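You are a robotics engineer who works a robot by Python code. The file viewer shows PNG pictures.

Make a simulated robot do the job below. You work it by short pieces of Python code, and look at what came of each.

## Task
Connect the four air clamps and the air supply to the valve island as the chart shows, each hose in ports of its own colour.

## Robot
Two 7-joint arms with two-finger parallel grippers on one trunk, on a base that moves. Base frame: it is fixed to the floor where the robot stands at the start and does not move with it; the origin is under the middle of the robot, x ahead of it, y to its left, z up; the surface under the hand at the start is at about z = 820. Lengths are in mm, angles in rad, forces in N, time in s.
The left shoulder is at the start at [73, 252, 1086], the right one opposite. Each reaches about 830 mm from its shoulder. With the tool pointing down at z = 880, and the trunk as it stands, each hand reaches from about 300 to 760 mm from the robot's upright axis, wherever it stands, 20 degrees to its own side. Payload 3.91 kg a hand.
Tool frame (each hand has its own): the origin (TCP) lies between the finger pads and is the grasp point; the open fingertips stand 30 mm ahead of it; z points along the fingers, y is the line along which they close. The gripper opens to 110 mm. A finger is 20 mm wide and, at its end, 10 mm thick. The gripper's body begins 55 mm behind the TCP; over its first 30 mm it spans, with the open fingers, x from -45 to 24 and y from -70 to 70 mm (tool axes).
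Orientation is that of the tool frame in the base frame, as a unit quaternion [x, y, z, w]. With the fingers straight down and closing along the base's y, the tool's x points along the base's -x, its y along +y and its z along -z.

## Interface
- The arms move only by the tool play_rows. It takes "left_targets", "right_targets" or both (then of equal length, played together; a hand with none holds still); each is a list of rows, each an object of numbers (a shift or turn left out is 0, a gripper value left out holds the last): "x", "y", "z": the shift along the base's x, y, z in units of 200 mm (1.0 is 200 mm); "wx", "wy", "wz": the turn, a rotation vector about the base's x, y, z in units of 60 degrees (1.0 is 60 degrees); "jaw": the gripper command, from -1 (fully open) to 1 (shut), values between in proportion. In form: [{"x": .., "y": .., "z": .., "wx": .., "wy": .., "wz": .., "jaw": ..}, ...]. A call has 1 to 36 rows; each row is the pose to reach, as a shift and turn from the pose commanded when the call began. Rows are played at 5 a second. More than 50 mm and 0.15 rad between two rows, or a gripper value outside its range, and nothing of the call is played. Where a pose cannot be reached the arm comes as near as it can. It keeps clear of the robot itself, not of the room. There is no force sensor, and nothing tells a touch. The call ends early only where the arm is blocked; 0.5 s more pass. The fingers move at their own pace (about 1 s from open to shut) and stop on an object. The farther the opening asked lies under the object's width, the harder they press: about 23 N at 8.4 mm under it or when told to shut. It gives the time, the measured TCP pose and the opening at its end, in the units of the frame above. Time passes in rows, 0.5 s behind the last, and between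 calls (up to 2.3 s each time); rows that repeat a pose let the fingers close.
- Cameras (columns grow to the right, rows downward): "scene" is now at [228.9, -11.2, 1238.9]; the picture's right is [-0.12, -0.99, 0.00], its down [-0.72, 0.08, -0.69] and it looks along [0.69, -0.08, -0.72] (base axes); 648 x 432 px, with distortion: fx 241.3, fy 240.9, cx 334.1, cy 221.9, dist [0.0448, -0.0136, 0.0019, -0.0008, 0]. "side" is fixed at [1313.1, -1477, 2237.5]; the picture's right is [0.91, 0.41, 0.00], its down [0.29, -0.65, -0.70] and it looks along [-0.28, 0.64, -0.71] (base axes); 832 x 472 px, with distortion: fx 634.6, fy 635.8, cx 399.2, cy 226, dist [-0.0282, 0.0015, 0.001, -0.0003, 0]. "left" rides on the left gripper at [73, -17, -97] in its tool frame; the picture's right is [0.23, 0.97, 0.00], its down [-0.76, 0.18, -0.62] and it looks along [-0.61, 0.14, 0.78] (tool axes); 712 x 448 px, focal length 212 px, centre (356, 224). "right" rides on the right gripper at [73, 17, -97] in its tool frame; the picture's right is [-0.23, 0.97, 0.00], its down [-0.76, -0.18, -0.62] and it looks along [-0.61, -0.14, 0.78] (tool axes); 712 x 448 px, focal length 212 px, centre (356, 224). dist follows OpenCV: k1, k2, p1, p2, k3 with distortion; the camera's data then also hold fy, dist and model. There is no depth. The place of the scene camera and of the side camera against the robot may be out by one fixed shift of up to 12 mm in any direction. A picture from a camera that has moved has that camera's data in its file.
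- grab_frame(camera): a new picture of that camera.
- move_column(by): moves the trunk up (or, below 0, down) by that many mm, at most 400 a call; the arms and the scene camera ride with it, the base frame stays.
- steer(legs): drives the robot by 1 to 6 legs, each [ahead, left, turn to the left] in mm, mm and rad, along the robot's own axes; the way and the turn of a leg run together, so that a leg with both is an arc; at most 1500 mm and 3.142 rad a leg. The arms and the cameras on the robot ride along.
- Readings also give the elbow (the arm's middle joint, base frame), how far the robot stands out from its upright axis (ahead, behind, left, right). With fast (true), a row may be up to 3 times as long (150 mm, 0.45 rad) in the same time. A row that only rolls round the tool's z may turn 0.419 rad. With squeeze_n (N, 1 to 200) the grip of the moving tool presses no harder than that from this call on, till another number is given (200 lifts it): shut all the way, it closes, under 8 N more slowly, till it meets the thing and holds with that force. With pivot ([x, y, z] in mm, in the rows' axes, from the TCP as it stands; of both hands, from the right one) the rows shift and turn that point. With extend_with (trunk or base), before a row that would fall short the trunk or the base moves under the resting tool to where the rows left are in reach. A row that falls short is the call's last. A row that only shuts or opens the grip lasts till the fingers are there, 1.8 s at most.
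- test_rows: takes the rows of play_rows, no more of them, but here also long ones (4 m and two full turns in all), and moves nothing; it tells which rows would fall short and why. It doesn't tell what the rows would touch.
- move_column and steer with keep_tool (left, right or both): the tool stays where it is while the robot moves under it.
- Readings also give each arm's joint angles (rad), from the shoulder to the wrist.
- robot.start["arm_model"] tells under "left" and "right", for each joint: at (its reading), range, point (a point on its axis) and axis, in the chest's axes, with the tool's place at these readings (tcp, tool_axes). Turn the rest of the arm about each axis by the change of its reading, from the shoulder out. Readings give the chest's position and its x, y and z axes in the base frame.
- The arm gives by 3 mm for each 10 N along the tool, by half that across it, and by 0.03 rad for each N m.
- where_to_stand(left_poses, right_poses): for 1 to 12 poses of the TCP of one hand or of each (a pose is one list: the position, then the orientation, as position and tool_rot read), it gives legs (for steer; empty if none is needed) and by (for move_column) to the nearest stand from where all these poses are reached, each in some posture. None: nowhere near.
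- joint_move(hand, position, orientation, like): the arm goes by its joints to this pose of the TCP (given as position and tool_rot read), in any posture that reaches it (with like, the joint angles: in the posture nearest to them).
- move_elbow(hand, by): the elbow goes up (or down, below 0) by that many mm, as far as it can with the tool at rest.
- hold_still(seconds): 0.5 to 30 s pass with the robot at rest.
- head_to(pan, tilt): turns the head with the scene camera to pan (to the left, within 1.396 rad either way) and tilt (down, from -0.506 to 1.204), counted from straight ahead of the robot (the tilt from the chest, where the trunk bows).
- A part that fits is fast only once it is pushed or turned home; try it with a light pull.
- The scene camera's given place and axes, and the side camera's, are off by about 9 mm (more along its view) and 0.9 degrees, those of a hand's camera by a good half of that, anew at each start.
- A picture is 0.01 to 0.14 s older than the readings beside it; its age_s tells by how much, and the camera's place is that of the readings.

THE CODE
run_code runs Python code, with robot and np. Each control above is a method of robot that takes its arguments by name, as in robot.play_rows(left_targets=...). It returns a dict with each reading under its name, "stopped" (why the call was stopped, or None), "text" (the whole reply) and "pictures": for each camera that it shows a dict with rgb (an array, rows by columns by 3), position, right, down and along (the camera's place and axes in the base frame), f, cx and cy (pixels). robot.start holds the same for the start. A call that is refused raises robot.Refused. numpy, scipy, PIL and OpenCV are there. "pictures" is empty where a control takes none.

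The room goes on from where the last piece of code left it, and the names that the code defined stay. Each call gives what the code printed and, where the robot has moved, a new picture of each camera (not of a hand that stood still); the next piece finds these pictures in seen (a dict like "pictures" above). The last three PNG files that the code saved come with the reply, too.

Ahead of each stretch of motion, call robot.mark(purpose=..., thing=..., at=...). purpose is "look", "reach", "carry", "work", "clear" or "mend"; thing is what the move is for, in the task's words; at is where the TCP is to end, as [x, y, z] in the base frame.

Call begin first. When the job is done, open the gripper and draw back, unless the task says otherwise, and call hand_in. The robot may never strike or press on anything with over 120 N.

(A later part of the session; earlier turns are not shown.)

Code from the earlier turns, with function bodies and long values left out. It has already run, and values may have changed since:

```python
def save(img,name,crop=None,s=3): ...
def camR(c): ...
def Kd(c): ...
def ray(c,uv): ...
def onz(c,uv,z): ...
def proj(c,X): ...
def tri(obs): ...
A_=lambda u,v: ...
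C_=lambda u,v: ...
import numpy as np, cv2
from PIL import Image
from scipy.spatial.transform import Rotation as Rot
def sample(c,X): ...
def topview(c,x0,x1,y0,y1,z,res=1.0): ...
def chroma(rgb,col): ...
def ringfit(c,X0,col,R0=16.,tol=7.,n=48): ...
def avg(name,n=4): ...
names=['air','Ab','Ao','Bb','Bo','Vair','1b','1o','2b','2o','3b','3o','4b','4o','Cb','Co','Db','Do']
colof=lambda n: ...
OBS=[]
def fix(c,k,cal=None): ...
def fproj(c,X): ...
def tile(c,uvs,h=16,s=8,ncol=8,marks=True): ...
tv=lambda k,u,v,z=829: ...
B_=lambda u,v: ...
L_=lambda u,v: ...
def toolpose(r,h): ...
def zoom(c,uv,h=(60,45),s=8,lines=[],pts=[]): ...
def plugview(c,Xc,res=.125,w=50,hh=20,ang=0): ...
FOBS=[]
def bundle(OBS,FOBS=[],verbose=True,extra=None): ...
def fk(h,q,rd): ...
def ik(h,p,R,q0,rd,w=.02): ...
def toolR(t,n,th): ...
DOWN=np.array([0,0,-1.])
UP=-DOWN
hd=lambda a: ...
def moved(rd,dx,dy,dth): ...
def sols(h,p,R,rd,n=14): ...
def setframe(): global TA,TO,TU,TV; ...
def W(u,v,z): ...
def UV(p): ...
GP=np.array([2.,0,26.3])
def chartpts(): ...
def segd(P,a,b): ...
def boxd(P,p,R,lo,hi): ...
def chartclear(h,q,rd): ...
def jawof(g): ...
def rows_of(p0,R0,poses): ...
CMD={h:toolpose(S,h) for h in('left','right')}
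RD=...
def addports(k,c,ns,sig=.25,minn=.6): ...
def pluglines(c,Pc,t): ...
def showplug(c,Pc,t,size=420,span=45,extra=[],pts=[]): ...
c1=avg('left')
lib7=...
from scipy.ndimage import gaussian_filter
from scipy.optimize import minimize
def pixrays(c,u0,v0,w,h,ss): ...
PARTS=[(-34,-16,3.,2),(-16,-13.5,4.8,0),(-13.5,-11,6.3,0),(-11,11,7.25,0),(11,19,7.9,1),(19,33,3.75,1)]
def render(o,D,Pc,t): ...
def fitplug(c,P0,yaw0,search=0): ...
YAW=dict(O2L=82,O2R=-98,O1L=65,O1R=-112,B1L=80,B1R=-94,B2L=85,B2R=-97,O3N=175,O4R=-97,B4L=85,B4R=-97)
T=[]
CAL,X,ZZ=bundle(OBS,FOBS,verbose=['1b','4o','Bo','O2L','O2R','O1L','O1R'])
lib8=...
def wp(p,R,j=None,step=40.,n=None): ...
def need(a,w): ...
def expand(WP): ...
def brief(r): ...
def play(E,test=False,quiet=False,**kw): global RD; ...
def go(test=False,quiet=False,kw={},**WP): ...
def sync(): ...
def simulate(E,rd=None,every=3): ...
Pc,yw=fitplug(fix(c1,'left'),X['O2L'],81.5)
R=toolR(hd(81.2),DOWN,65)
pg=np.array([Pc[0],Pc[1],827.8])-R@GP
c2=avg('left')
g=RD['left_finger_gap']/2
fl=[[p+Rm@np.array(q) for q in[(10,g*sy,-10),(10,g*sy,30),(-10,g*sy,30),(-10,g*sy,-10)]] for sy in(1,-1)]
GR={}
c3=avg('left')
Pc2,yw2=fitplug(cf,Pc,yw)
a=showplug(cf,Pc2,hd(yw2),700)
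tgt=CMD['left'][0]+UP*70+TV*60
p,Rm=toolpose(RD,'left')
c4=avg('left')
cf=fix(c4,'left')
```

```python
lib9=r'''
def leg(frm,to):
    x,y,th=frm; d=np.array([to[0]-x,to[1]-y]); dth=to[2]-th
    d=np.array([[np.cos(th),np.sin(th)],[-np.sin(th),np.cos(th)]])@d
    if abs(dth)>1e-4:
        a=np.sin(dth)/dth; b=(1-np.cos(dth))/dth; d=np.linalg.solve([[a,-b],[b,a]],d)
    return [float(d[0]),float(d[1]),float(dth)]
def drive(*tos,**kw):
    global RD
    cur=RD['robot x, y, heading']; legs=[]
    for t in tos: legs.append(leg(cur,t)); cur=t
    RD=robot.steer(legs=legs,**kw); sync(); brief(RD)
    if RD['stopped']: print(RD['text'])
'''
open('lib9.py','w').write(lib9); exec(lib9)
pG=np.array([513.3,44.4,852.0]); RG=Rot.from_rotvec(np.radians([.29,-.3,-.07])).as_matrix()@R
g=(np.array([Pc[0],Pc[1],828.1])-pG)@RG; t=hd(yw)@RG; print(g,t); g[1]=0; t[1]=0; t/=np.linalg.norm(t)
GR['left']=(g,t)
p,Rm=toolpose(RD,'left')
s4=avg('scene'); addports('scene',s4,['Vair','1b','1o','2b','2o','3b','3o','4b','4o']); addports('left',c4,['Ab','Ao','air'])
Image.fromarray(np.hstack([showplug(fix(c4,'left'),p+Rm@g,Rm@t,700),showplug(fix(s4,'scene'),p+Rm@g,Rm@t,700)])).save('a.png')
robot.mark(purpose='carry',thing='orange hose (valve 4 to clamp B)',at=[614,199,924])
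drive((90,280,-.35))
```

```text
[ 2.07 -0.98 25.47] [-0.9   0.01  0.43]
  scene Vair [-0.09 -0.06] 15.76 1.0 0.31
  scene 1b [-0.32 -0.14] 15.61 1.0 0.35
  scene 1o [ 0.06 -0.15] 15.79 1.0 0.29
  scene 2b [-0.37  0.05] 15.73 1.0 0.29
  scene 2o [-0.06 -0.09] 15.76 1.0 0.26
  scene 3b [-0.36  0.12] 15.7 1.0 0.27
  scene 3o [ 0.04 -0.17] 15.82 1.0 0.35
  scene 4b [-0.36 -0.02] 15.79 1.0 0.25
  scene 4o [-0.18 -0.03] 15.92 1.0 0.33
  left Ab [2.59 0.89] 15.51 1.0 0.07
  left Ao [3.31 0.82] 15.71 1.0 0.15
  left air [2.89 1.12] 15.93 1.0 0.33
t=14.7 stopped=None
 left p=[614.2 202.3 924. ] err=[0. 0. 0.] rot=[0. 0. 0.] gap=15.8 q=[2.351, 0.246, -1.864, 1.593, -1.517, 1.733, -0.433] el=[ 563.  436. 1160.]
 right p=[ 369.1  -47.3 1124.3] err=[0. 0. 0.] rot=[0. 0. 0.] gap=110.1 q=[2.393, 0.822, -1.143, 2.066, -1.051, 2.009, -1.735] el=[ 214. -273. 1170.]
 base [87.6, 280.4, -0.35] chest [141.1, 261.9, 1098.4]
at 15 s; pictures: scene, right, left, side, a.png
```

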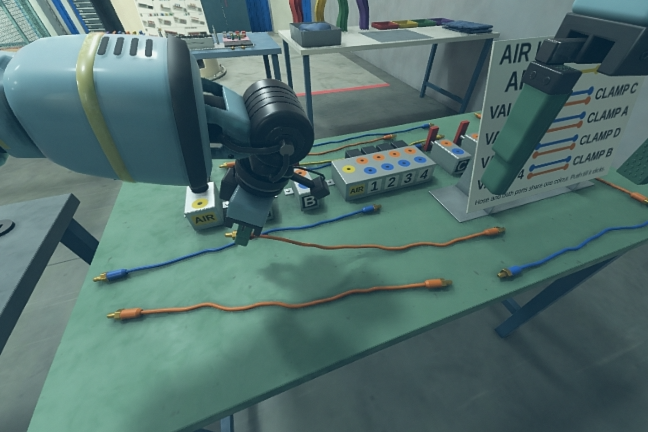

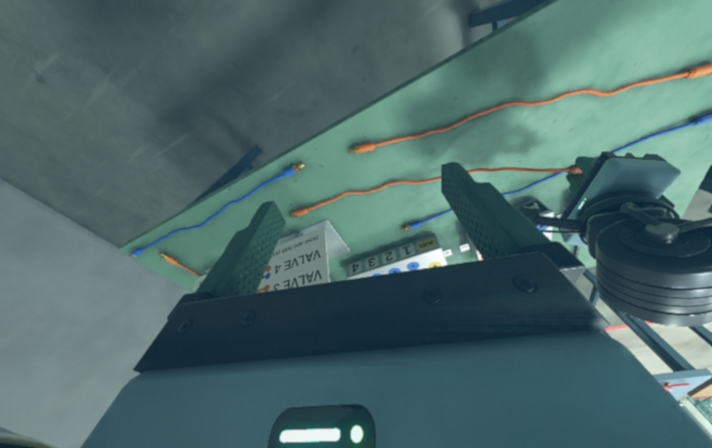

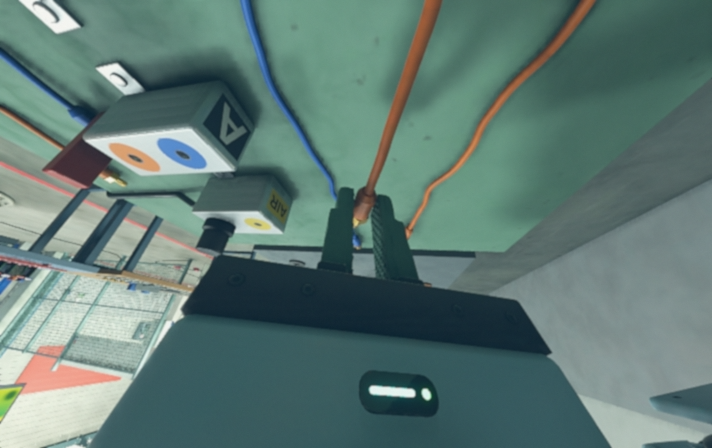

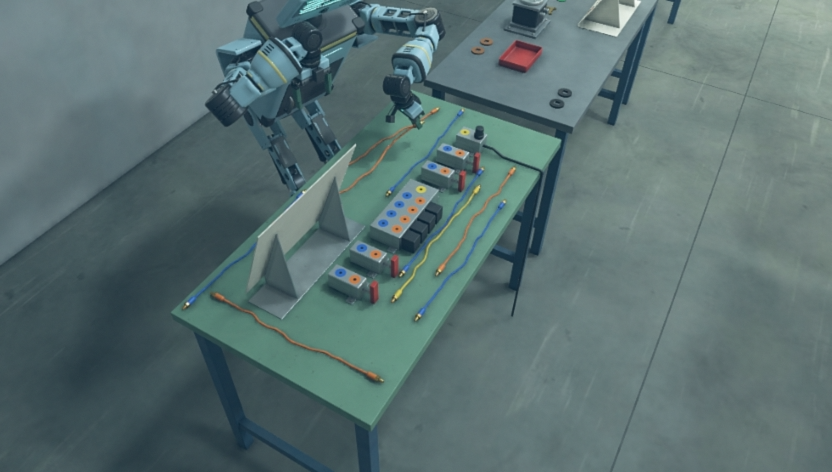

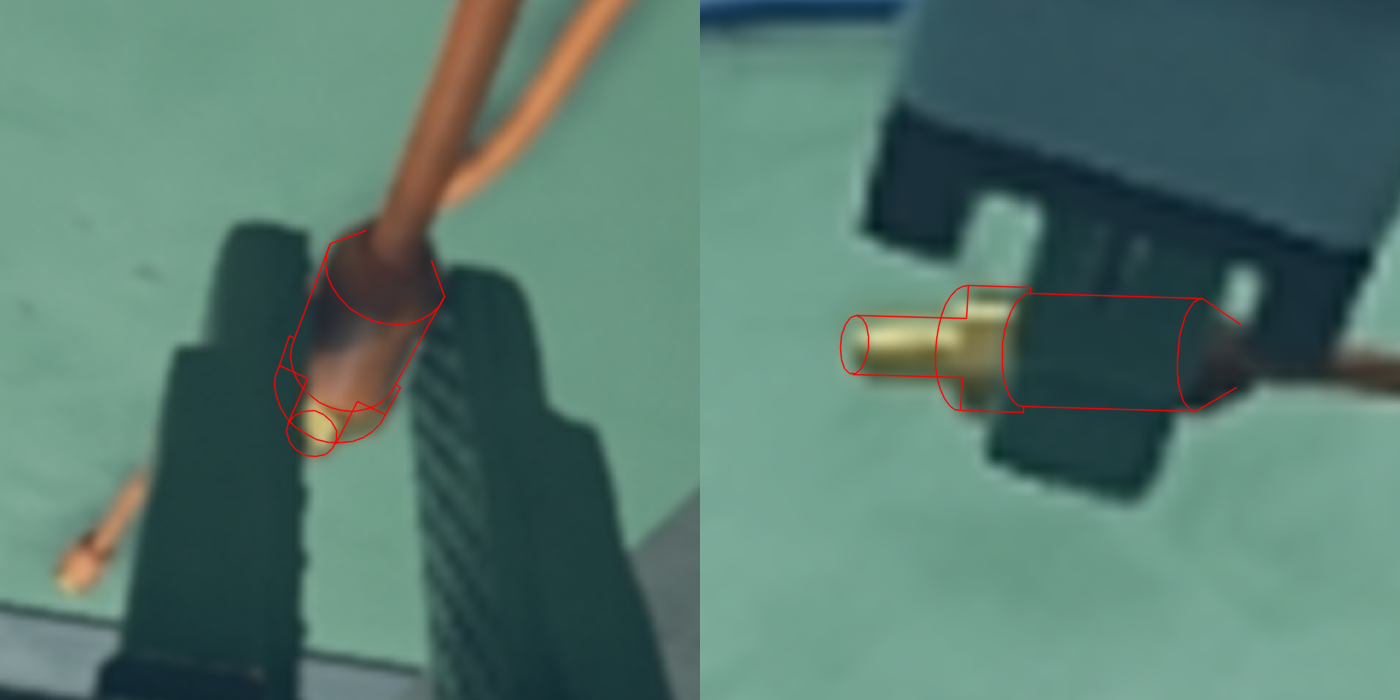

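```python
s5=avg('scene'); r5=avg('right'); l5=avg('left')
addports('scene',s5,['air','Bb','Bo','Vair','1b','1o','2b','2o','3b','3o','4b','4o','Cb','Co']); addports('left',l5,['Ab','Ao','air']); addports('right',r5,['1b','2b','3b'])
YAW.update(B1L=81.5,B1R=-93,O1L=68.6,O1R=-109,B2L=82,B2R=-97)
def addplugs(k,c,ns,T=None,sig=.5):
    cf=fix(c,k)
    for n in ns:
        Pc,yw=fitplug(cf,X[n],YAW[n]); print(' ',k,n,(Pc-X[n])[:2],round(yw,1))
        if np.linalg.norm(Pc-X[n])<7: OBS.append((k,c,n,fproj(cf,Pc)[0],sig))
        if T is not None: T.append(showplug(cf,Pc,hd(yw),250))
T=[]
addplugs('scene',s5,['B1L','B1R','O1L','O1R','B2L'],T); addplugs('right',r5,['O1R','O1L','B2L','B1R'],T)
CAL,X,ZZ=bundle(OBS,FOBS,verbose=['1b','4o','Ao','Bo','O1L','O1R']); setframe()
cf=fix(s5,'scene'); P0=onz(cf,(493,232),828.2); Pe,ye=fitplug(cf,P0,-97,4); print(Pe,ye,UV(Pe)); T.append(showplug(cf,Pe,hd(ye),250))
Image.fromarray(np.vstack([np.hstack(T[:5]),np.hstack(T[5:])])).save('a.png')
```

```text
scene air [1.65 1.57] 15.54 1.0 0.25
  scene Bb skip None
  scene Bo [2.35 1.7 ] 16.0 0.62 0.28
  scene Vair [1.79 2.16] 15.83 1.0 0.26
  scene 1b [1.96 2.22] 15.8 1.0 0.25
  scene 1o [1.88 2.29] 15.89 1.0 0.33
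  scene 2b [2.06 2.16] 15.87 1.0 0.31
  scene 2o [1.95 2.11] 16.12 1.0 0.25
  scene 3b [1.98 2.27] 15.94 1.0 0.38
  scene 3o skip (1.0, 0.42, np.float64(16.0))
  scene 4b [1.97 2.14] 15.96 1.0 0.3
  scene 4o [1.88 2.19] 16.22 1.0 0.31
  scene Cb [2.41 2.39] 16.27 1.0 0.39
  scene Co skip (1.0, 0.41, np.float64(15.9))
  left Ab [2.02 0.41] 15.47 1.0 0.11
  left Ao [2.06 0.26] 15.56 1.0 0.08
  left air [ 2.44 -0.18] 15.34 1.0 0.15
  right 1b [-0.59 -0.84] 14.95 0.94 0.23
  right 2b [-1.1  -0.73] 15.07 0.69 0.07
  right 3b skip None
  scene B1L [1.25 1.39] 80.6
  scene B1R [1.32 1.91] -93.5
  scene O1L [2.29 2.97] 68.2
  scene O1R [1.67 1.65] -108.7
  scene B2L [2.06 2.75] 81.7
  right O1R [-1.16  0.96] -109.0
  right O1L [0.71 4.02] 68.5
  right B2L [-1.61 -0.48] 81.5
  right B1R [-0.95 -0.66] -93.6
cost 40.9 417 z [875.12 828.38 820.75] [0.87 0.97 1.12]
scene [-3.27 14.39 22.3 ] [0.22, -0.09, -0.23] [1.19 1.41 0.85]
side [-1.97  5.3   6.41] [0.36, -0.21, -0.29] [5.58 4.82 5.39]
left [-4.16 -4.37 -8.82] [0.17, -0.16, -0.35] [0.66 0.5  0.7 ]
right [ 0.65 -1.98  3.26] [-0.24, -0.39, 0.15] [0.43 0.69 0.73]
1b [ 722.91 -114.06  875.09] [0.92 0.68 0.89]
4o [ 754.82 -262.13  875.11] [1.15 0.91 0.9 ]
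Ao [800.91 156.04 875.14] [0.99 0.75 0.89]
Bo [788.53  46.97 875.14] [1.   0.7  0.89]
O1L [603.68 407.3  829.26] [1.33 1.48 1.43]
O1R [427.61 -64.54 828.92] [0.72 0.66 1.16]
[ 471.48 -261.1   828.2 ] -100.4036673274438 [-233.9  -173.59  828.2 ]
at 16 s; pictures: a.png
```

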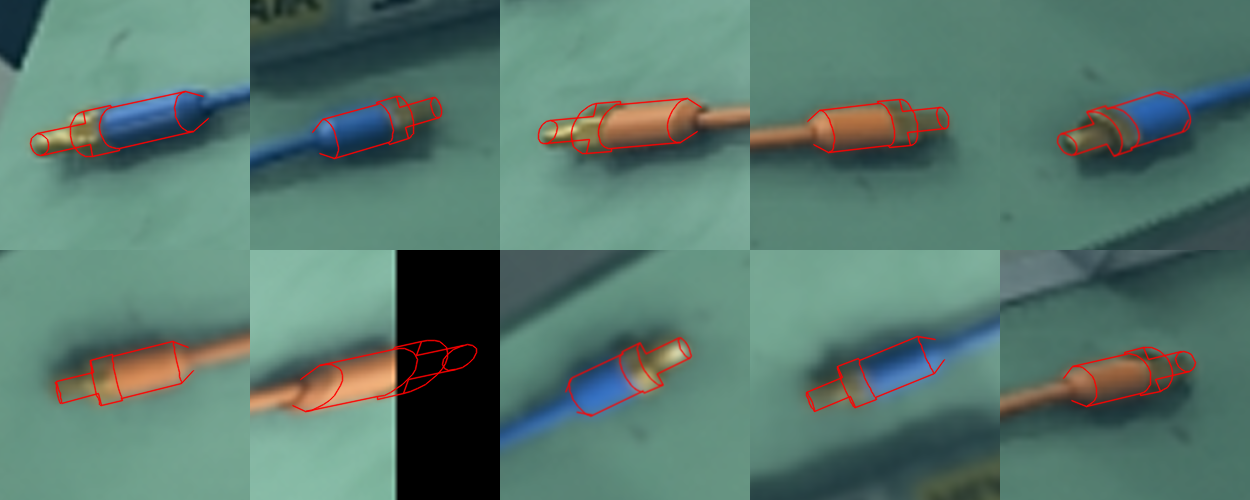

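```python
OBS=[o for o in OBS if not(o[0]=='right' and o[2]=='O1L')]
RL=toolR(hd(TA+82),DOWN,65); pl=W(-165,432,900)-RL@GP
RR=toolR(hd(-101),DOWN,65); pr=W(-218,-48,828.2+80)-RR@GP
E=expand(dict(left=[wp(pl,RL)],right=[wp(pr,RR,jawof(36))]))
simulate(E)
if play(E,test=True):
    robot.mark(purpose='reach',thing='orange hose (valve 4 to clamp B), right plug',at=(pr-UP*80).round(1).tolist())
    play(E)
```

```text
left ik err 0.0 end q [ 2.4   0.59 -1.91  1.9  -1.48  1.76 -0.21] elbow [ 564.  547. 1165.] chart {'up': 635, 'fore': 389, 'wrist': 345, 'body': 379, 'cam': 333}
right ik err 0.0 end q [ 2.15  0.65 -1.58  1.77 -1.79  1.93 -0.65] elbow [ 278. -243. 1101.] chart {'up': 244, 'fore': 121, 'wrist': 119, 'body': 79, 'cam': 187}
11 rows: every row is in reach
t=18.5 stopped=None
 left p=[603.  324.2 924.5] err=[-0.74 -0.15 -0.18] rot=[0.04 0.13 0.15] gap=15.8 q=[2.391, 0.585, -1.899, 1.901, -1.484, 1.766, -0.211] el=[ 567.  546. 1162.]
 right p=[ 502.7 -128.6  934.7] err=[-0.05  0.26  1.82] rot=[-0.01 -0.    0.12] gap=35.5 q=[2.353, 0.625, -1.847, 1.772, -1.653, 1.761, -0.63] el=[ 274. -235. 1154.]
 base [87.8, 280.7, -0.35] chest [141.0, 263.3, 1099.2]
at 19 s; pictures: scene, right, left, side
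```

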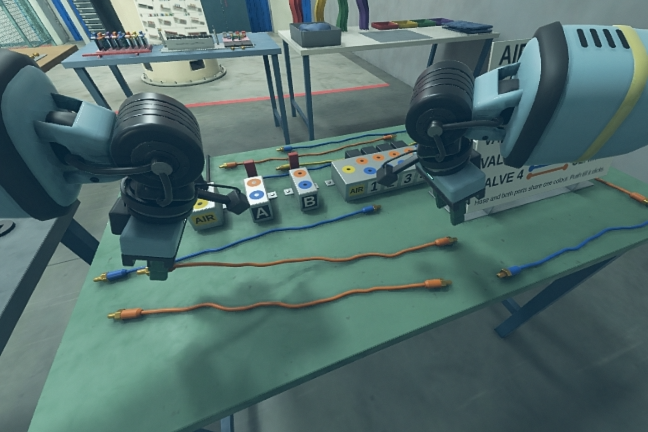

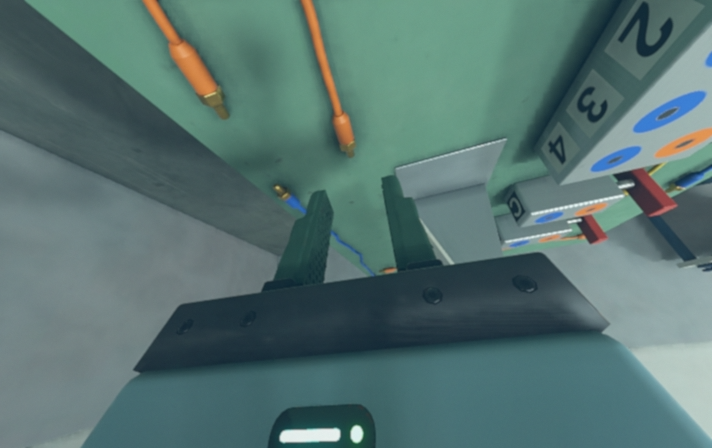

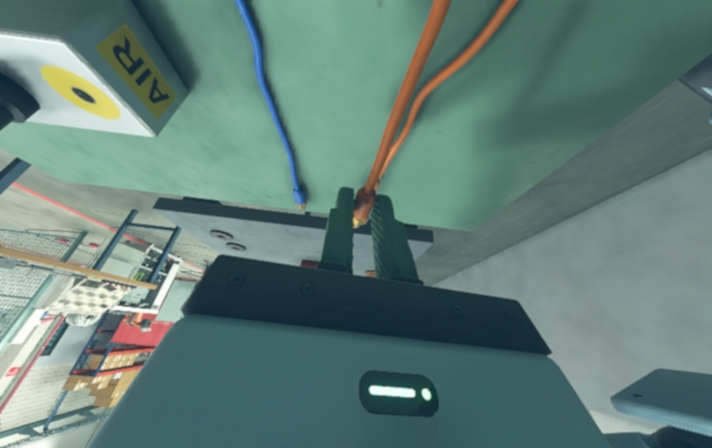

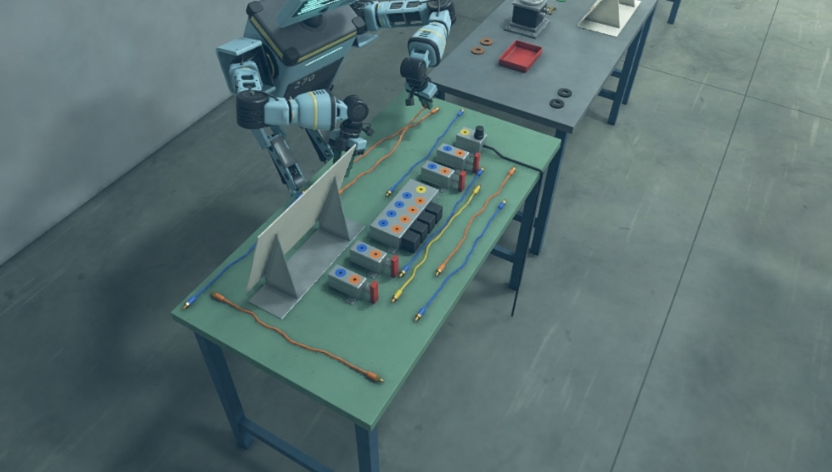

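```python
s6=avg('scene'); r6=avg('right'); l6=avg('left')
addports('right',r6,['3b','4b','4o','Cb','Co']); addports('left',l6,['air']); addports('scene',s6,['Ab','Ao','Bb','Bo','Vair','1b','1o'])
cf=fix(r6,'right'); Pe,ye=fitplug(cf,onz(cf,(343,130),828.2),-103,4); print(Pe,ye)
X['O2Rb']=Pe; YAW['O2Rb']=ye; T=[]
addplugs('right',r6,['O2Rb','O1R','B2L'],T); addplugs('scene',s6,['O2Rb','O1R','B1R'],T)
CAL,X,ZZ=bundle(OBS,FOBS,verbose=['1b','4o','Ao','Bo','O2Rb','O1R']); setframe()
cf=fix(r6,'right'); Pe,ye=fitplug(cf,X['O2Rb'],ye); print(Pe,ye)
Image.fromarray(np.hstack(T)).save('a.png')
```

```text
right 3b [-2.04  2.21] 15.64 1.0 0.05
  right 4b [-1.84  2.27] 15.58 1.0 0.06
  right 4o [-2.43  2.5 ] 15.62 1.0 0.15
  right Cb skip (1.0, 0.44, np.float64(16.0))
  right Co [-1.74  2.18] 16.48 0.94 0.4
  left air [-0.72  1.74] 15.66 1.0 0.05
  scene Ab [0.87 1.17] 15.64 1.0 0.25
  scene Ao [0.92 1.08] 15.85 1.0 0.21
  scene Bb [1.39 1.34] 15.71 1.0 0.23
  scene Bo [1.31 0.97] 15.84 1.0 0.23
  scene Vair [1.09 1.41] 15.9 1.0 0.27
  scene 1b [1.26 1.5 ] 15.83 1.0 0.27
  scene 1o [1.15 1.4 ] 15.97 1.0 0.29
[ 492.44 -147.79  828.2 ] -102.38513919298522
  right O2Rb [-0.05 -0.24] -102.4
  right O1R [-0.6  -0.29] -111.2
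  right B2L [-0.88  1.23] 85.7
  scene O2Rb [ 2.93 -1.01] -100.7
  scene O1R [0.95 0.64] -109.0
  scene B1R [0.8  1.32] -94.1
cost 46.0 470 z [874.2  827.6  819.97] [0.65 0.79 0.98]
scene [-3.39 15.42 21.99] [0.24, -0.07, -0.22] [1.12 1.31 0.71]
side [-1.69  6.03  3.81] [0.36, -0.2, -0.28] [5.06 4.76 4.54]
left [-3.91 -4.42 -9.  ] [0.2, -0.12, -0.3] [0.59 0.5  0.53]
right [ 0.49 -1.54  2.92] [-0.08, -0.34, 0.19] [0.41 0.57 0.5 ]
1b [ 723.15 -113.66  874.17] [0.67 0.53 0.67]
4o [ 755.14 -262.02  874.19] [0.79 0.75 0.67]
Ao [801.3  156.73 874.25] [0.84 0.57 0.68]
Bo [789.05  47.42 874.23] [0.81 0.53 0.68]
O1R [427.14 -64.32 828.51] [0.48 0.45 0.9 ]
O2Rb [ 492.71 -147.8   828.05] [0.65 0.96 1.25]
[ 492.45 -148.31  828.05] -102.20199334207051
at 19 s; pictures: a.png
```

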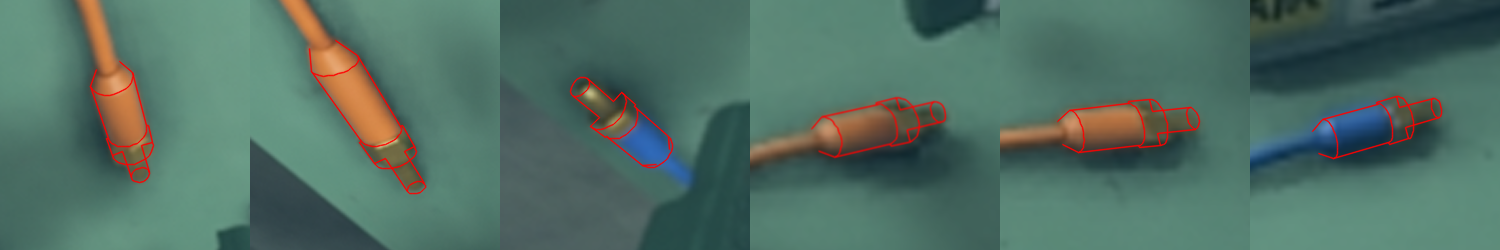

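```python
lib10=r'''
def grasp(T,th={}):
    # T: hand -> (plug centre, yaw). straight down, then shut
    WP={}
    for h,(Pc,yw) in T.items():
        R=toolR(hd(yw),DOWN,th.get(h,65)); g=gp(th.get(h,65)); pg=np.array([Pc[0],Pc[1],827.6])-R@g
        WP[h]=[wp(pg+UP*22,R,None,22),wp(pg+UP*5,R,None,17.1),wp(pg,R),wp(pg,R),wp(pg,R,1.0)]
    go(**WP)
    for h,(Pc,yw) in T.items():
        p,R=toolpose(RD,h); g=(np.array([Pc[0],Pc[1],828.])-p)@R; t=hd(yw)@R; print(h,'in hand',g,t); g[1]=0;t[1]=0; GR[h]=(g,t/np.linalg.norm(t))
def gp(th):
    a=np.radians(90-th); dn=np.array([np.sin(a),0,np.cos(a)]); t=np.array([-np.cos(a),0,np.sin(a)])
    return np.array([10,0,30.])-dn*6.75+t*(6.75*(1/np.tan(a)-np.tan(a))/2 if th<72 else 9)
def held(h,rd=None):
    p,R=toolpose(rd or RD,h); return p+R@GR[h][0],R@GR[h][1]
def tippose(h,tip,yaw):
    g,t=GR[h]; th=np.degrees(np.arccos(t[2])); R=toolR(DOWN,hd(yaw),th); return np.array(tip)-R@(g+33*t),R
'''
open('lib10.py','w').write(lib10); exec(lib10)
print(gp(65),gp(55))
robot.mark(purpose='reach',thing='orange hose (valve 4 to clamp B), right plug',at=[494,-139,852])
grasp({'right':(Pe,ye)})
r7=avg('right'); s7=avg('scene')
Image.fromarray(np.hstack([showplug(fix(r7,'right'),*held('right'),600),showplug(fix(s7,'scene'),*held('right'),600)])).save('a.png')
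```

```text
[ 2.01  0.   26.28] [ 4.12  0.   25.88]
t=20.9 stopped=None
 left p=[603.1 323.8 924.4] err=[-0.64 -0.55 -0.28] rot=[0.04 0.13 0.15] gap=15.8 q=[2.393, 0.585, -1.897, 1.901, -1.482, 1.768, -0.213] el=[ 564.  545. 1161.]
 right p=[ 495.4 -139.   852.1] err=[ 0.99  0.24 -0.17] rot=[-0.04  0.04 -0.03] gap=13.1 q=[2.234, 0.635, -1.934, 1.772, -1.765, 1.639, -0.567] el=[ 278. -242. 1111.]
 base [87.8, 280.7, -0.35] chest [142.1, 263.2, 1098.4]
right in hand [ 1.4  -0.9  25.95] [-0.91  0.    0.42]
at 21 s; pictures: scene, right, side, a.png
```

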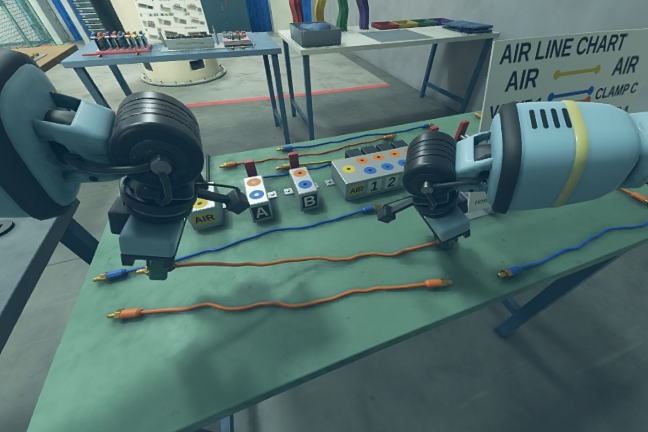

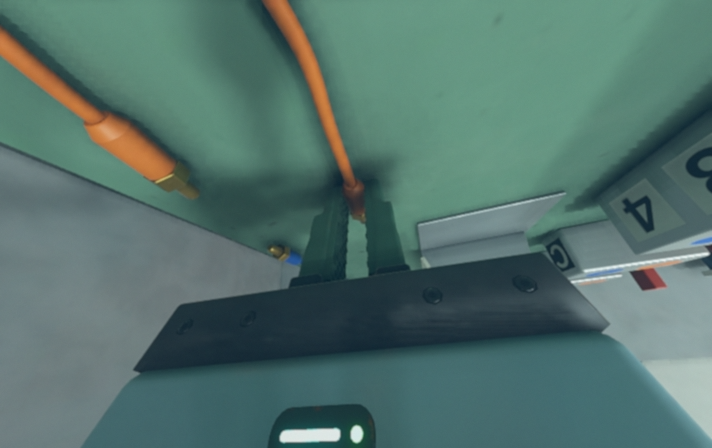

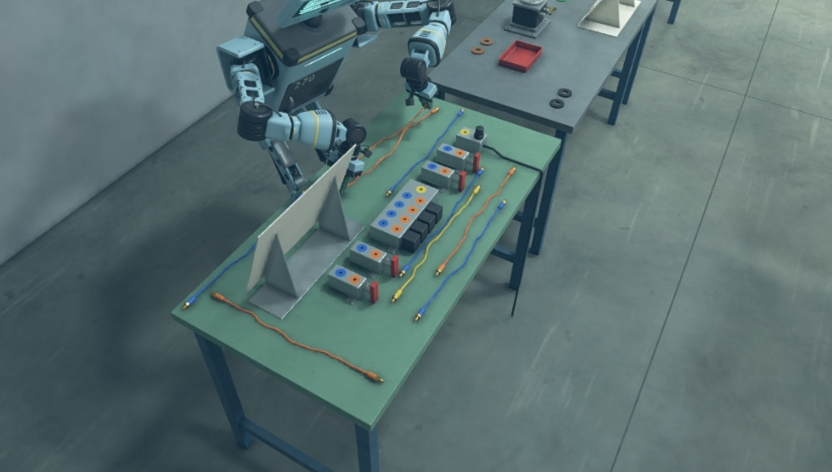

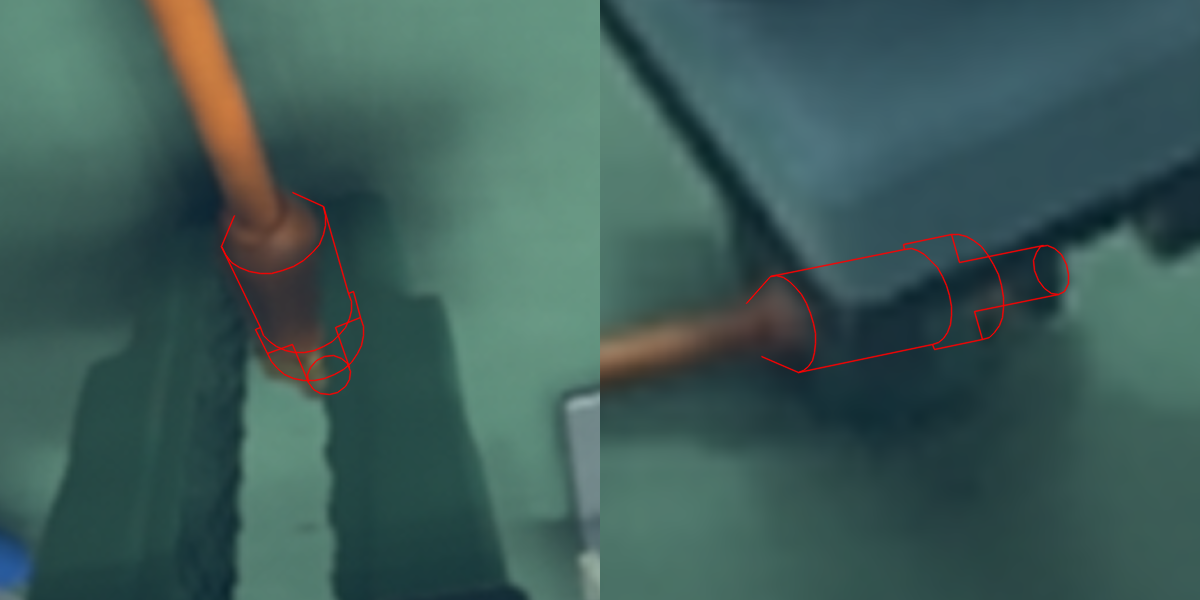

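```python
lib11=r'''
from scipy.interpolate import CubicSpline
def carry_path(T,via={},n=None,rot=(0.08,0.92)):
    # T: hand->(p,R) end pose; via: hand->list of plug-centre points; smooth spline of the plug centre, turn spread over it
    ang=max(Rot.from_matrix(T[h][1]@CMD[h][1].T).magnitude() for h in T)
    def build(n):
        E={}
        for h in T:
            g=GR[h][0] if GR.get(h) is not None else GP
            p0,R0=CMD[h]; p1,R1=T[h][:2]; j=T[h][2] if len(T[h])>2 else None
            K=np.array([p0+R0@g]+list(via.get(h,[]))+[p1+R1@g])
            sp=CubicSpline(np.linspace(0,1,len(K)),K,bc_type='natural'); rv=Rot.from_matrix(R1@R0.T).as_rotvec(); E[h]=[]
            for k in range(1,n+1):
                s=k/n; s2=.6*s+.4*(3*s*s-2*s**3); a=np.clip((s-rot[0])/(rot[1]-rot[0]),0,1)
                R=Rot.from_rotvec(rv*a).as_matrix()@R0; E[h].append((sp(s2)-R@g,R,j))
        return E
    n=n or max(3,int(np.ceil(ang/.138/(rot[1]-rot[0]))))
    while True:
        E=build(n)
        if all(np.linalg.norm(np.diff([CMD[h][0]]+[e[0] for e in E[h]],axis=0),axis=1).max()<46 for h in E): return E
        n+=1
def seps(E):
    d=[np.linalg.norm(a[0]+a[1]@GR['left'][0]-b[0]-b[1]@GR['right'][0]) for a,b in zip(E['left'],E['right'])]
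    w=[np.linalg.norm(a[0]-a[1][:,2]*190-b[0]+b[1][:,2]*190) for a,b in zip(E['left'],E['right'])]
    c=[np.linalg.norm(a[0]+a[1]@[73,-17,-97]-b[0]-b[1]@[73,17,-97]) for a,b in zip(E['left'],E['right'])]
    print('plug sep',np.round(d[::2]),'min wrist',round(min(w)),'min cam',round(min(c)))
'''
open('lib11.py','w').write(lib11); exec(lib11)
T={'left':tippose('left',X['Bo']+UP*60,TA-28),'right':tippose('right',X['4o']+UP*60,TA-42)}
E=carry_path(T,dict(left=[W(-140,360,960),W(-50,270,1000)],right=[W(-175,-35,925),W(-55,-65,990)]))
seps(E); simulate(E,every=2); play(E,test=True)
```

```text
plug sep [490. 467. 439. 411. 384. 361. 343. 330. 322. 317. 313.] min wrist 273 min cam 253
left ik err 0.0 end q [ 2.05  0.34 -1.59  1.49 -2.67  0.96  1.28] elbow [ 577.  462. 1070.] chart {'up': 637, 'fore': 392, 'wrist': 321, 'body': 287, 'cam': 345}
right ik err 0.0 end q [ 2.08  0.44 -1.62  1.15 -2.7   1.21  1.47] elbow [ 327. -195. 1078.] chart {'up': 195, 'fore': 32, 'wrist': 56, 'body': 25, 'cam': 56}
22 rows: every row is in reach
at 21 s; pictures: scene, side
```

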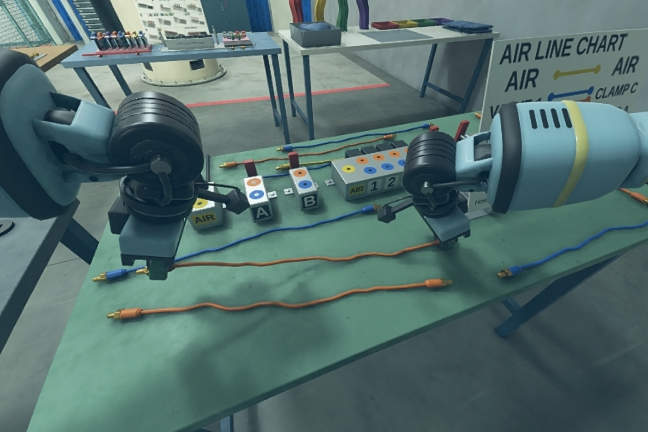

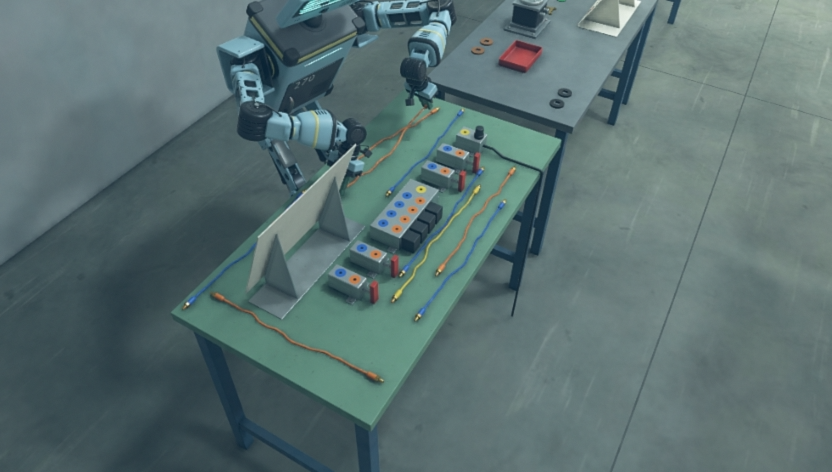

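```python
E=carry_path(T,dict(left=[W(-140,370,960),W(-50,285,1000)],right=[W(-175,-15,925),W(-55,-45,990)]))
robot.mark(purpose='carry',thing='orange hose (valve 4 to clamp B)',at=T['right'][0].round(1).tolist())
play({h:E[h][:15] for h in E}); Erest={h:E[h][15:] for h in E}
print(chartclear('right',RD['right_joint angles'],RD)); simulate(Erest,every=2)
```

```text
t=24.4 stopped=None
 left p=[ 702.8  172.8 1017.5] err=[-0.33  1.91  0.42] rot=[-0.2   0.1  -0.37] gap=15.8 q=[2.339, 0.63, -1.662, 1.831, -1.97, 1.11, 0.688] el=[ 565.  561. 1153.]
 right p=[ 662.8 -152.3 1009.6] err=[0.48 0.84 1.76] rot=[ 0.14 -0.05  0.28] gap=13.1 q=[2.267, 0.593, -1.669, 1.606, -2.269, 1.368, 0.88] el=[ 287. -229. 1133.]
 base [87.8, 280.6, -0.35] chest [141.2, 264.7, 1097.9]
{'up': 246, 'fore': 106, 'wrist': 90, 'body': 50, 'cam': 105}
left ik err 0.0 end q [ 2.06  0.34 -1.6   1.48 -2.66  0.95  1.29] elbow [ 576.  461. 1072.] chart {'up': 637, 'fore': 392, 'wrist': 321, 'body': 287, 'cam': 345}
right ik err 0.0 end q [ 2.09  0.44 -1.64  1.14 -2.68  1.2   1.48] elbow [ 327. -193. 1081.] chart {'up': 197, 'fore': 33, 'wrist': 61, 'body': 40, 'cam': 59}
at 25 s; pictures: scene, right, left, side
```

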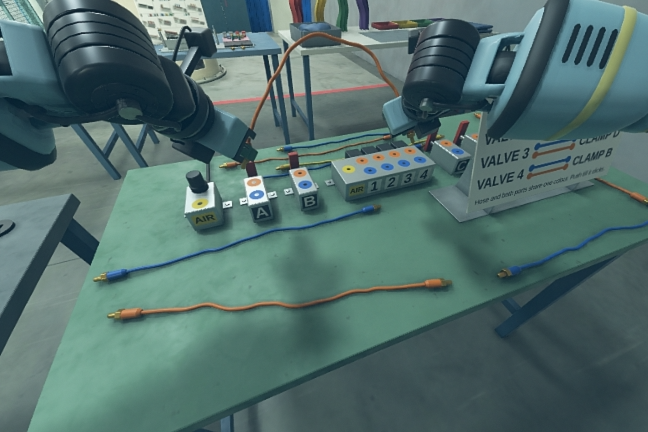

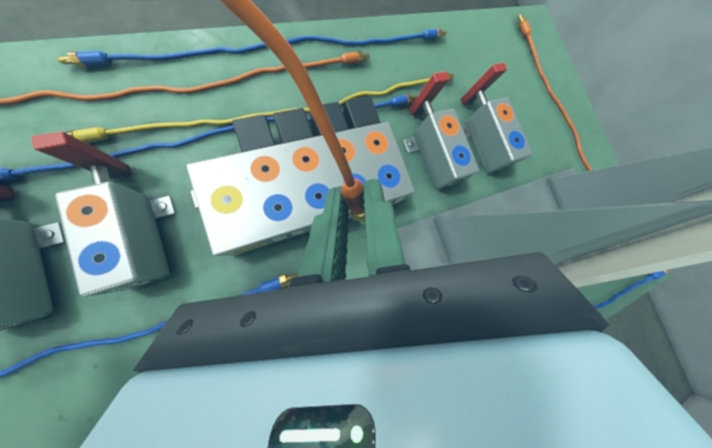

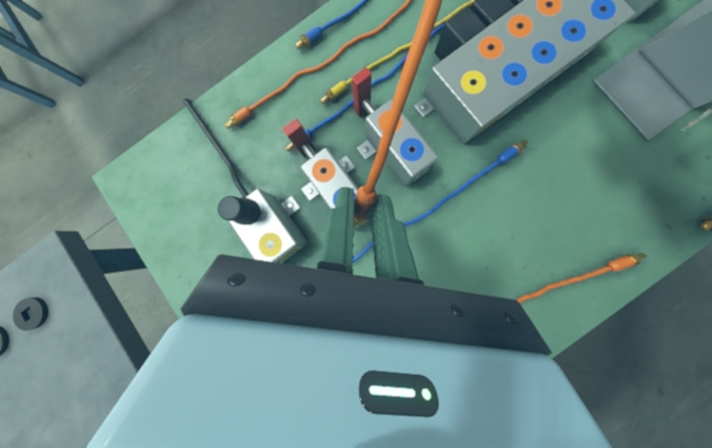

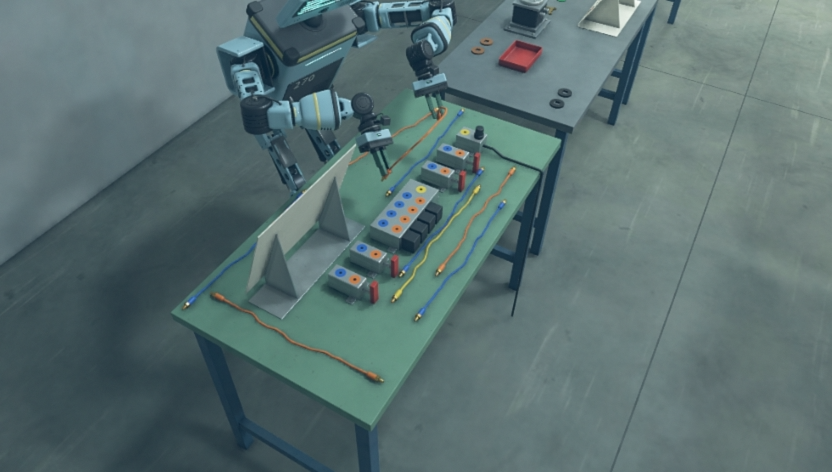

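```python
s8=avg('scene'); r8=avg('right'); l8=avg('left')
addports('right',r8,names,minn=.8); addports('left',l8,names,minn=.8)
T_=[]
addplugs('right',r8,['B4L','B4R','O4R'],T_); addplugs('left',l8,['B1R','O1R','B4L'],T_)
CAL,X,ZZ=bundle(OBS,FOBS,verbose=names); setframe()
def handviews(C,size=400):
    rows=[]
    for h in('left','right'):
        if GR.get(h) is None: continue
        rows.append(np.hstack([showplug(fix(C[k],k),*held(h),size,35) for k in C if k in(h,'scene','side')]))
    im=np.vstack(rows); return (255*(im/255.)**.7).astype(np.uint8)
Image.fromarray(handviews(dict(left=l8,right=r8,scene=s8,side=avg('side')),480)).save('a.png')
```

```text
right Bb [0.17 1.02] 15.68 1.0 0.05
  right Bo [0.04 0.78] 15.67 1.0 0.05
  right Vair [0.01 1.  ] 15.54 1.0 0.03
  right 1b [0.04 1.02] 15.49 1.0 0.03
  right 1o [0.05 0.89] 15.59 1.0 0.03
  right 2b [0.2  0.88] 15.53 0.81 0.07
  right 2o [0.07 0.78] 15.72 1.0 0.03
  right 3b skip None
  right 3o skip (0.52, 0.04, np.float64(16.0))
  right 4b [0.03 0.32] 15.73 1.0 0.03
  right 4o [0.16 0.26] 15.84 1.0 0.04
  right Cb [-0.2  -0.66] 15.68 1.0 0.04
  right Co [ 0.35 -0.63] 15.85 1.0 0.05
  right Db [-0.27 -1.89] 15.61 1.0 0.06
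  right Do [ 0.26 -1.65] 15.77 1.0 0.07
  left air [-0.12 -1.35] 15.36 1.0 0.07
  left Ab skip (0.44, 0.32, np.float64(14.9))
  left Ao [-0.18 -1.43] 15.5 1.0 0.03
  left Bb [ 0.1  -1.37] 15.64 1.0 0.03
  left Bo skip (0.73, 0.11, np.float64(16.0))
  left Vair [-0.07 -1.28] 15.8 1.0 0.02
  left 1b [ 0.01 -1.16] 15.66 1.0 0.04
  left 1o [-0.06 -1.11] 15.8 1.0 0.02
  left 2b [ 0.12 -1.06] 15.63 1.0 0.03
  left 2o [-0.07 -1.01] 15.78 1.0 0.04
  left 3b [ 0.   -1.19] 15.59 1.0 0.06
  left 3o skip (0.65, 0.09, np.float64(15.5))
  left 4b [ 0.05 -0.83] 15.47 1.0 0.11
  right B4L [0.03 0.9 ] 79.8
  right B4R [ 0.98 -0.75] -96.0
  right O4R [0.13 0.2 ] -94.7
  left B1R [ 0.71 -1.26] -96.3
  left O1R [ 1.11 -0.67] -110.8
  left B4L [ 0.74 -1.24] 80.3
cost 52.9 540 z [874.9  828.13 820.5 ] [0.49 0.66 0.89]
scene [-3.33 14.86 22.44] [0.23, -0.06, -0.2] [1.04 1.21 0.64]
side [-3.3   4.79  6.5 ] [0.35, -0.17, -0.28] [4.52 4.38 3.81]
left [-4.51 -4.21 -9.34] [0.17, -0.08, -0.28] [0.41 0.41 0.39]
right [ 0.98 -1.63  3.23] [-0.12, -0.39, 0.21] [0.36 0.46 0.43]
1b [ 722.74 -113.49  874.9 ] [0.4  0.37 0.51]
1o [ 770.37 -118.73  874.93] [0.45 0.41 0.51]
2b [ 717.5  -161.19  874.87] [0.42 0.41 0.51]
2o [ 765.14 -166.36  874.91] [0.45 0.45 0.51]
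3b [ 712.31 -208.78  874.84] [0.42 0.44 0.51]
3o [ 759.9  -214.08  874.91] [0.63 0.56 0.52]
4b [ 706.94 -256.36  874.85] [0.41 0.49 0.51]
4o [ 754.55 -261.64  874.88] [0.48 0.53 0.51]
Ab [753.27 161.4  874.94] [0.56 0.36 0.51]
Ao [800.82 156.18 874.96] [0.58 0.35 0.51]
Bb [741.03  52.21 874.89] [0.45 0.3  0.49]
Bo [788.58  47.02 874.9 ] [0.53 0.35 0.51]
Cb [ 694.02 -374.37  874.89] [0.52 0.68 0.52]
Co [ 741.52 -379.88  874.89] [0.53 0.71 0.52]
Db [ 681.83 -484.02  874.94] [0.64 0.93 0.52]
Do [ 729.53 -489.37  874.93] [0.66 0.94 0.52]
Vair [751.83 -68.4  874.94] [0.44 0.37 0.51]
air [775.59 274.67 874.88] [0.63 0.44 0.51]
at 25 s; pictures: a.png
```

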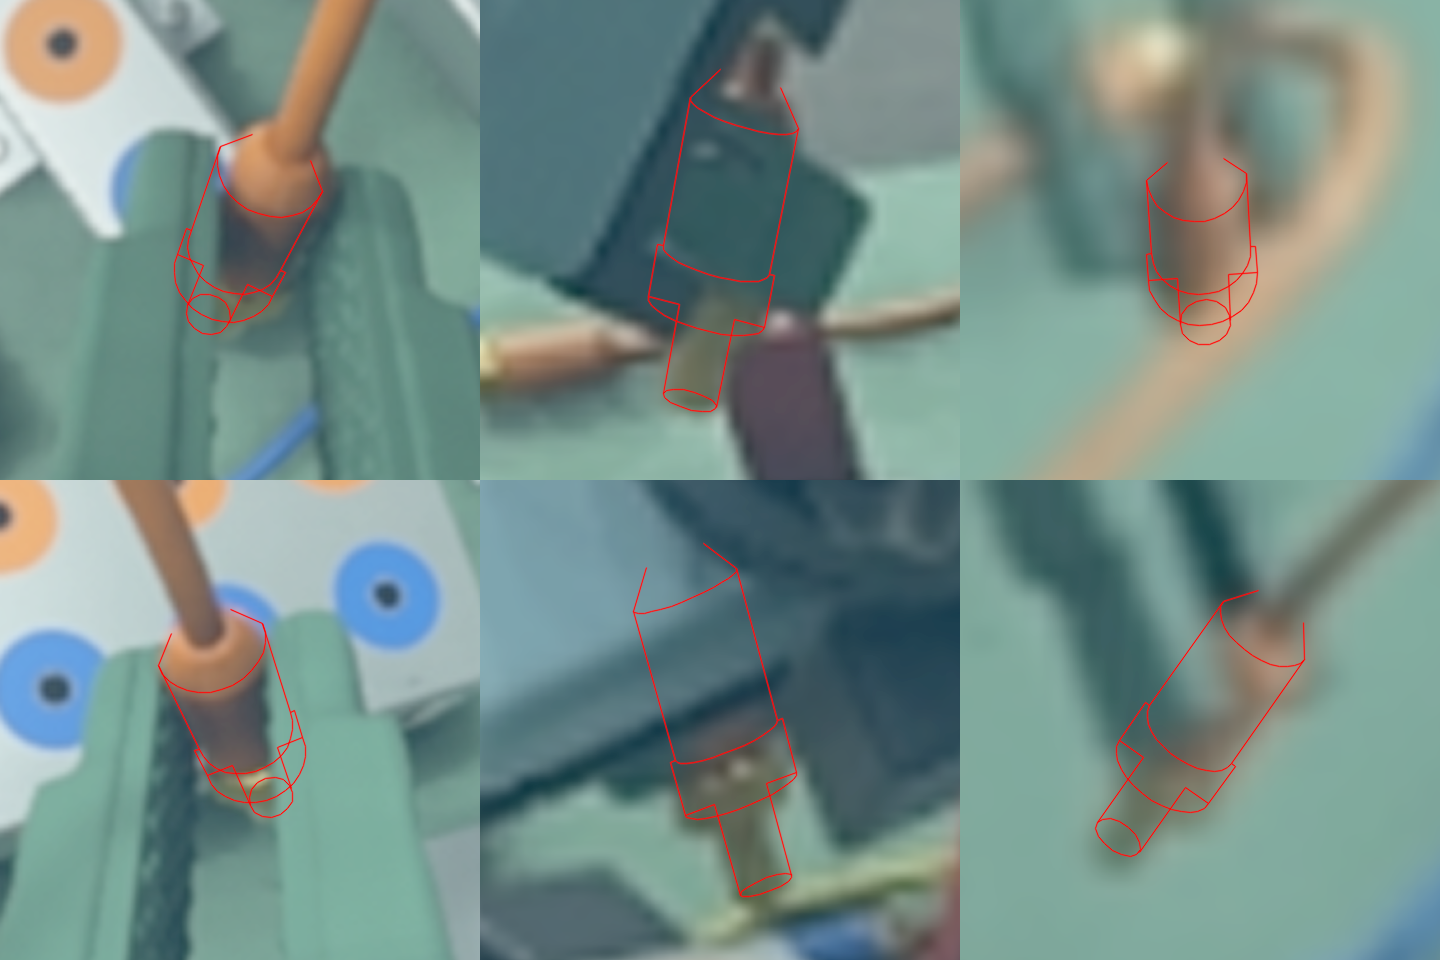

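```python
YW={'left':TA-28,'right':TA-42}; PORT={'left':'Bo','right':'4o'}
T={h:tippose(h,X[PORT[h]]+UP*22,YW[h]) for h in PORT}
E=carry_path(T,dict(left=[W(22,200,975)],right=[W(20,-108,972)]),n=8,rot=(0,.8))
simulate(E,every=1)
if play(E,test=True): play(E)
print(chartclear('right',RD['right_joint angles'],RD))
def snap(ks=('left','right','scene','side')): return {k:avg(k) for k in ks}
C9=snap()
Image.fromarray(handviews(C9,480)).save('a.png')
```

```text
left ik err 0.0 end q [ 2.    0.33 -1.62  1.47 -2.75  0.92  1.34] elbow [ 574.  460. 1052.] chart {'up': 633, 'fore': 390, 'wrist': 322, 'body': 291, 'cam': 348}
right ik err 0.0 end q [ 2.03  0.43 -1.66  1.12 -2.73  1.17  1.54] elbow [ 328. -191. 1062.] chart {'up': 190, 'fore': 29, 'wrist': 62, 'body': 36, 'cam': 67}
8 rows: every row is in reach
t=26.9 stopped=None
 left p=[768.   59.8 939. ] err=[-0.84 -0.7   0.08] rot=[-0.04  0.1  -0.17] gap=15.8 q=[2.012, 0.335, -1.644, 1.48, -2.744, 0.918, 1.363] el=[ 575.  459. 1062.]
 right p=[ 737.  -243.9  938.2] err=[-1.53 -0.26 -1.4 ] rot=[-0.19 -0.02  0.22] gap=13.1 q=[2.068, 0.429, -1.74, 1.133, -2.693, 1.154, 1.58] el=[ 330. -192. 1075.]
 base [87.8, 280.6, -0.35] chest [141.0, 264.6, 1098.1]
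{'up': 192, 'fore': 30, 'wrist': 69, 'body': 54, 'cam': 73}
at 27 s; pictures: scene, right, left, side, a.png
```

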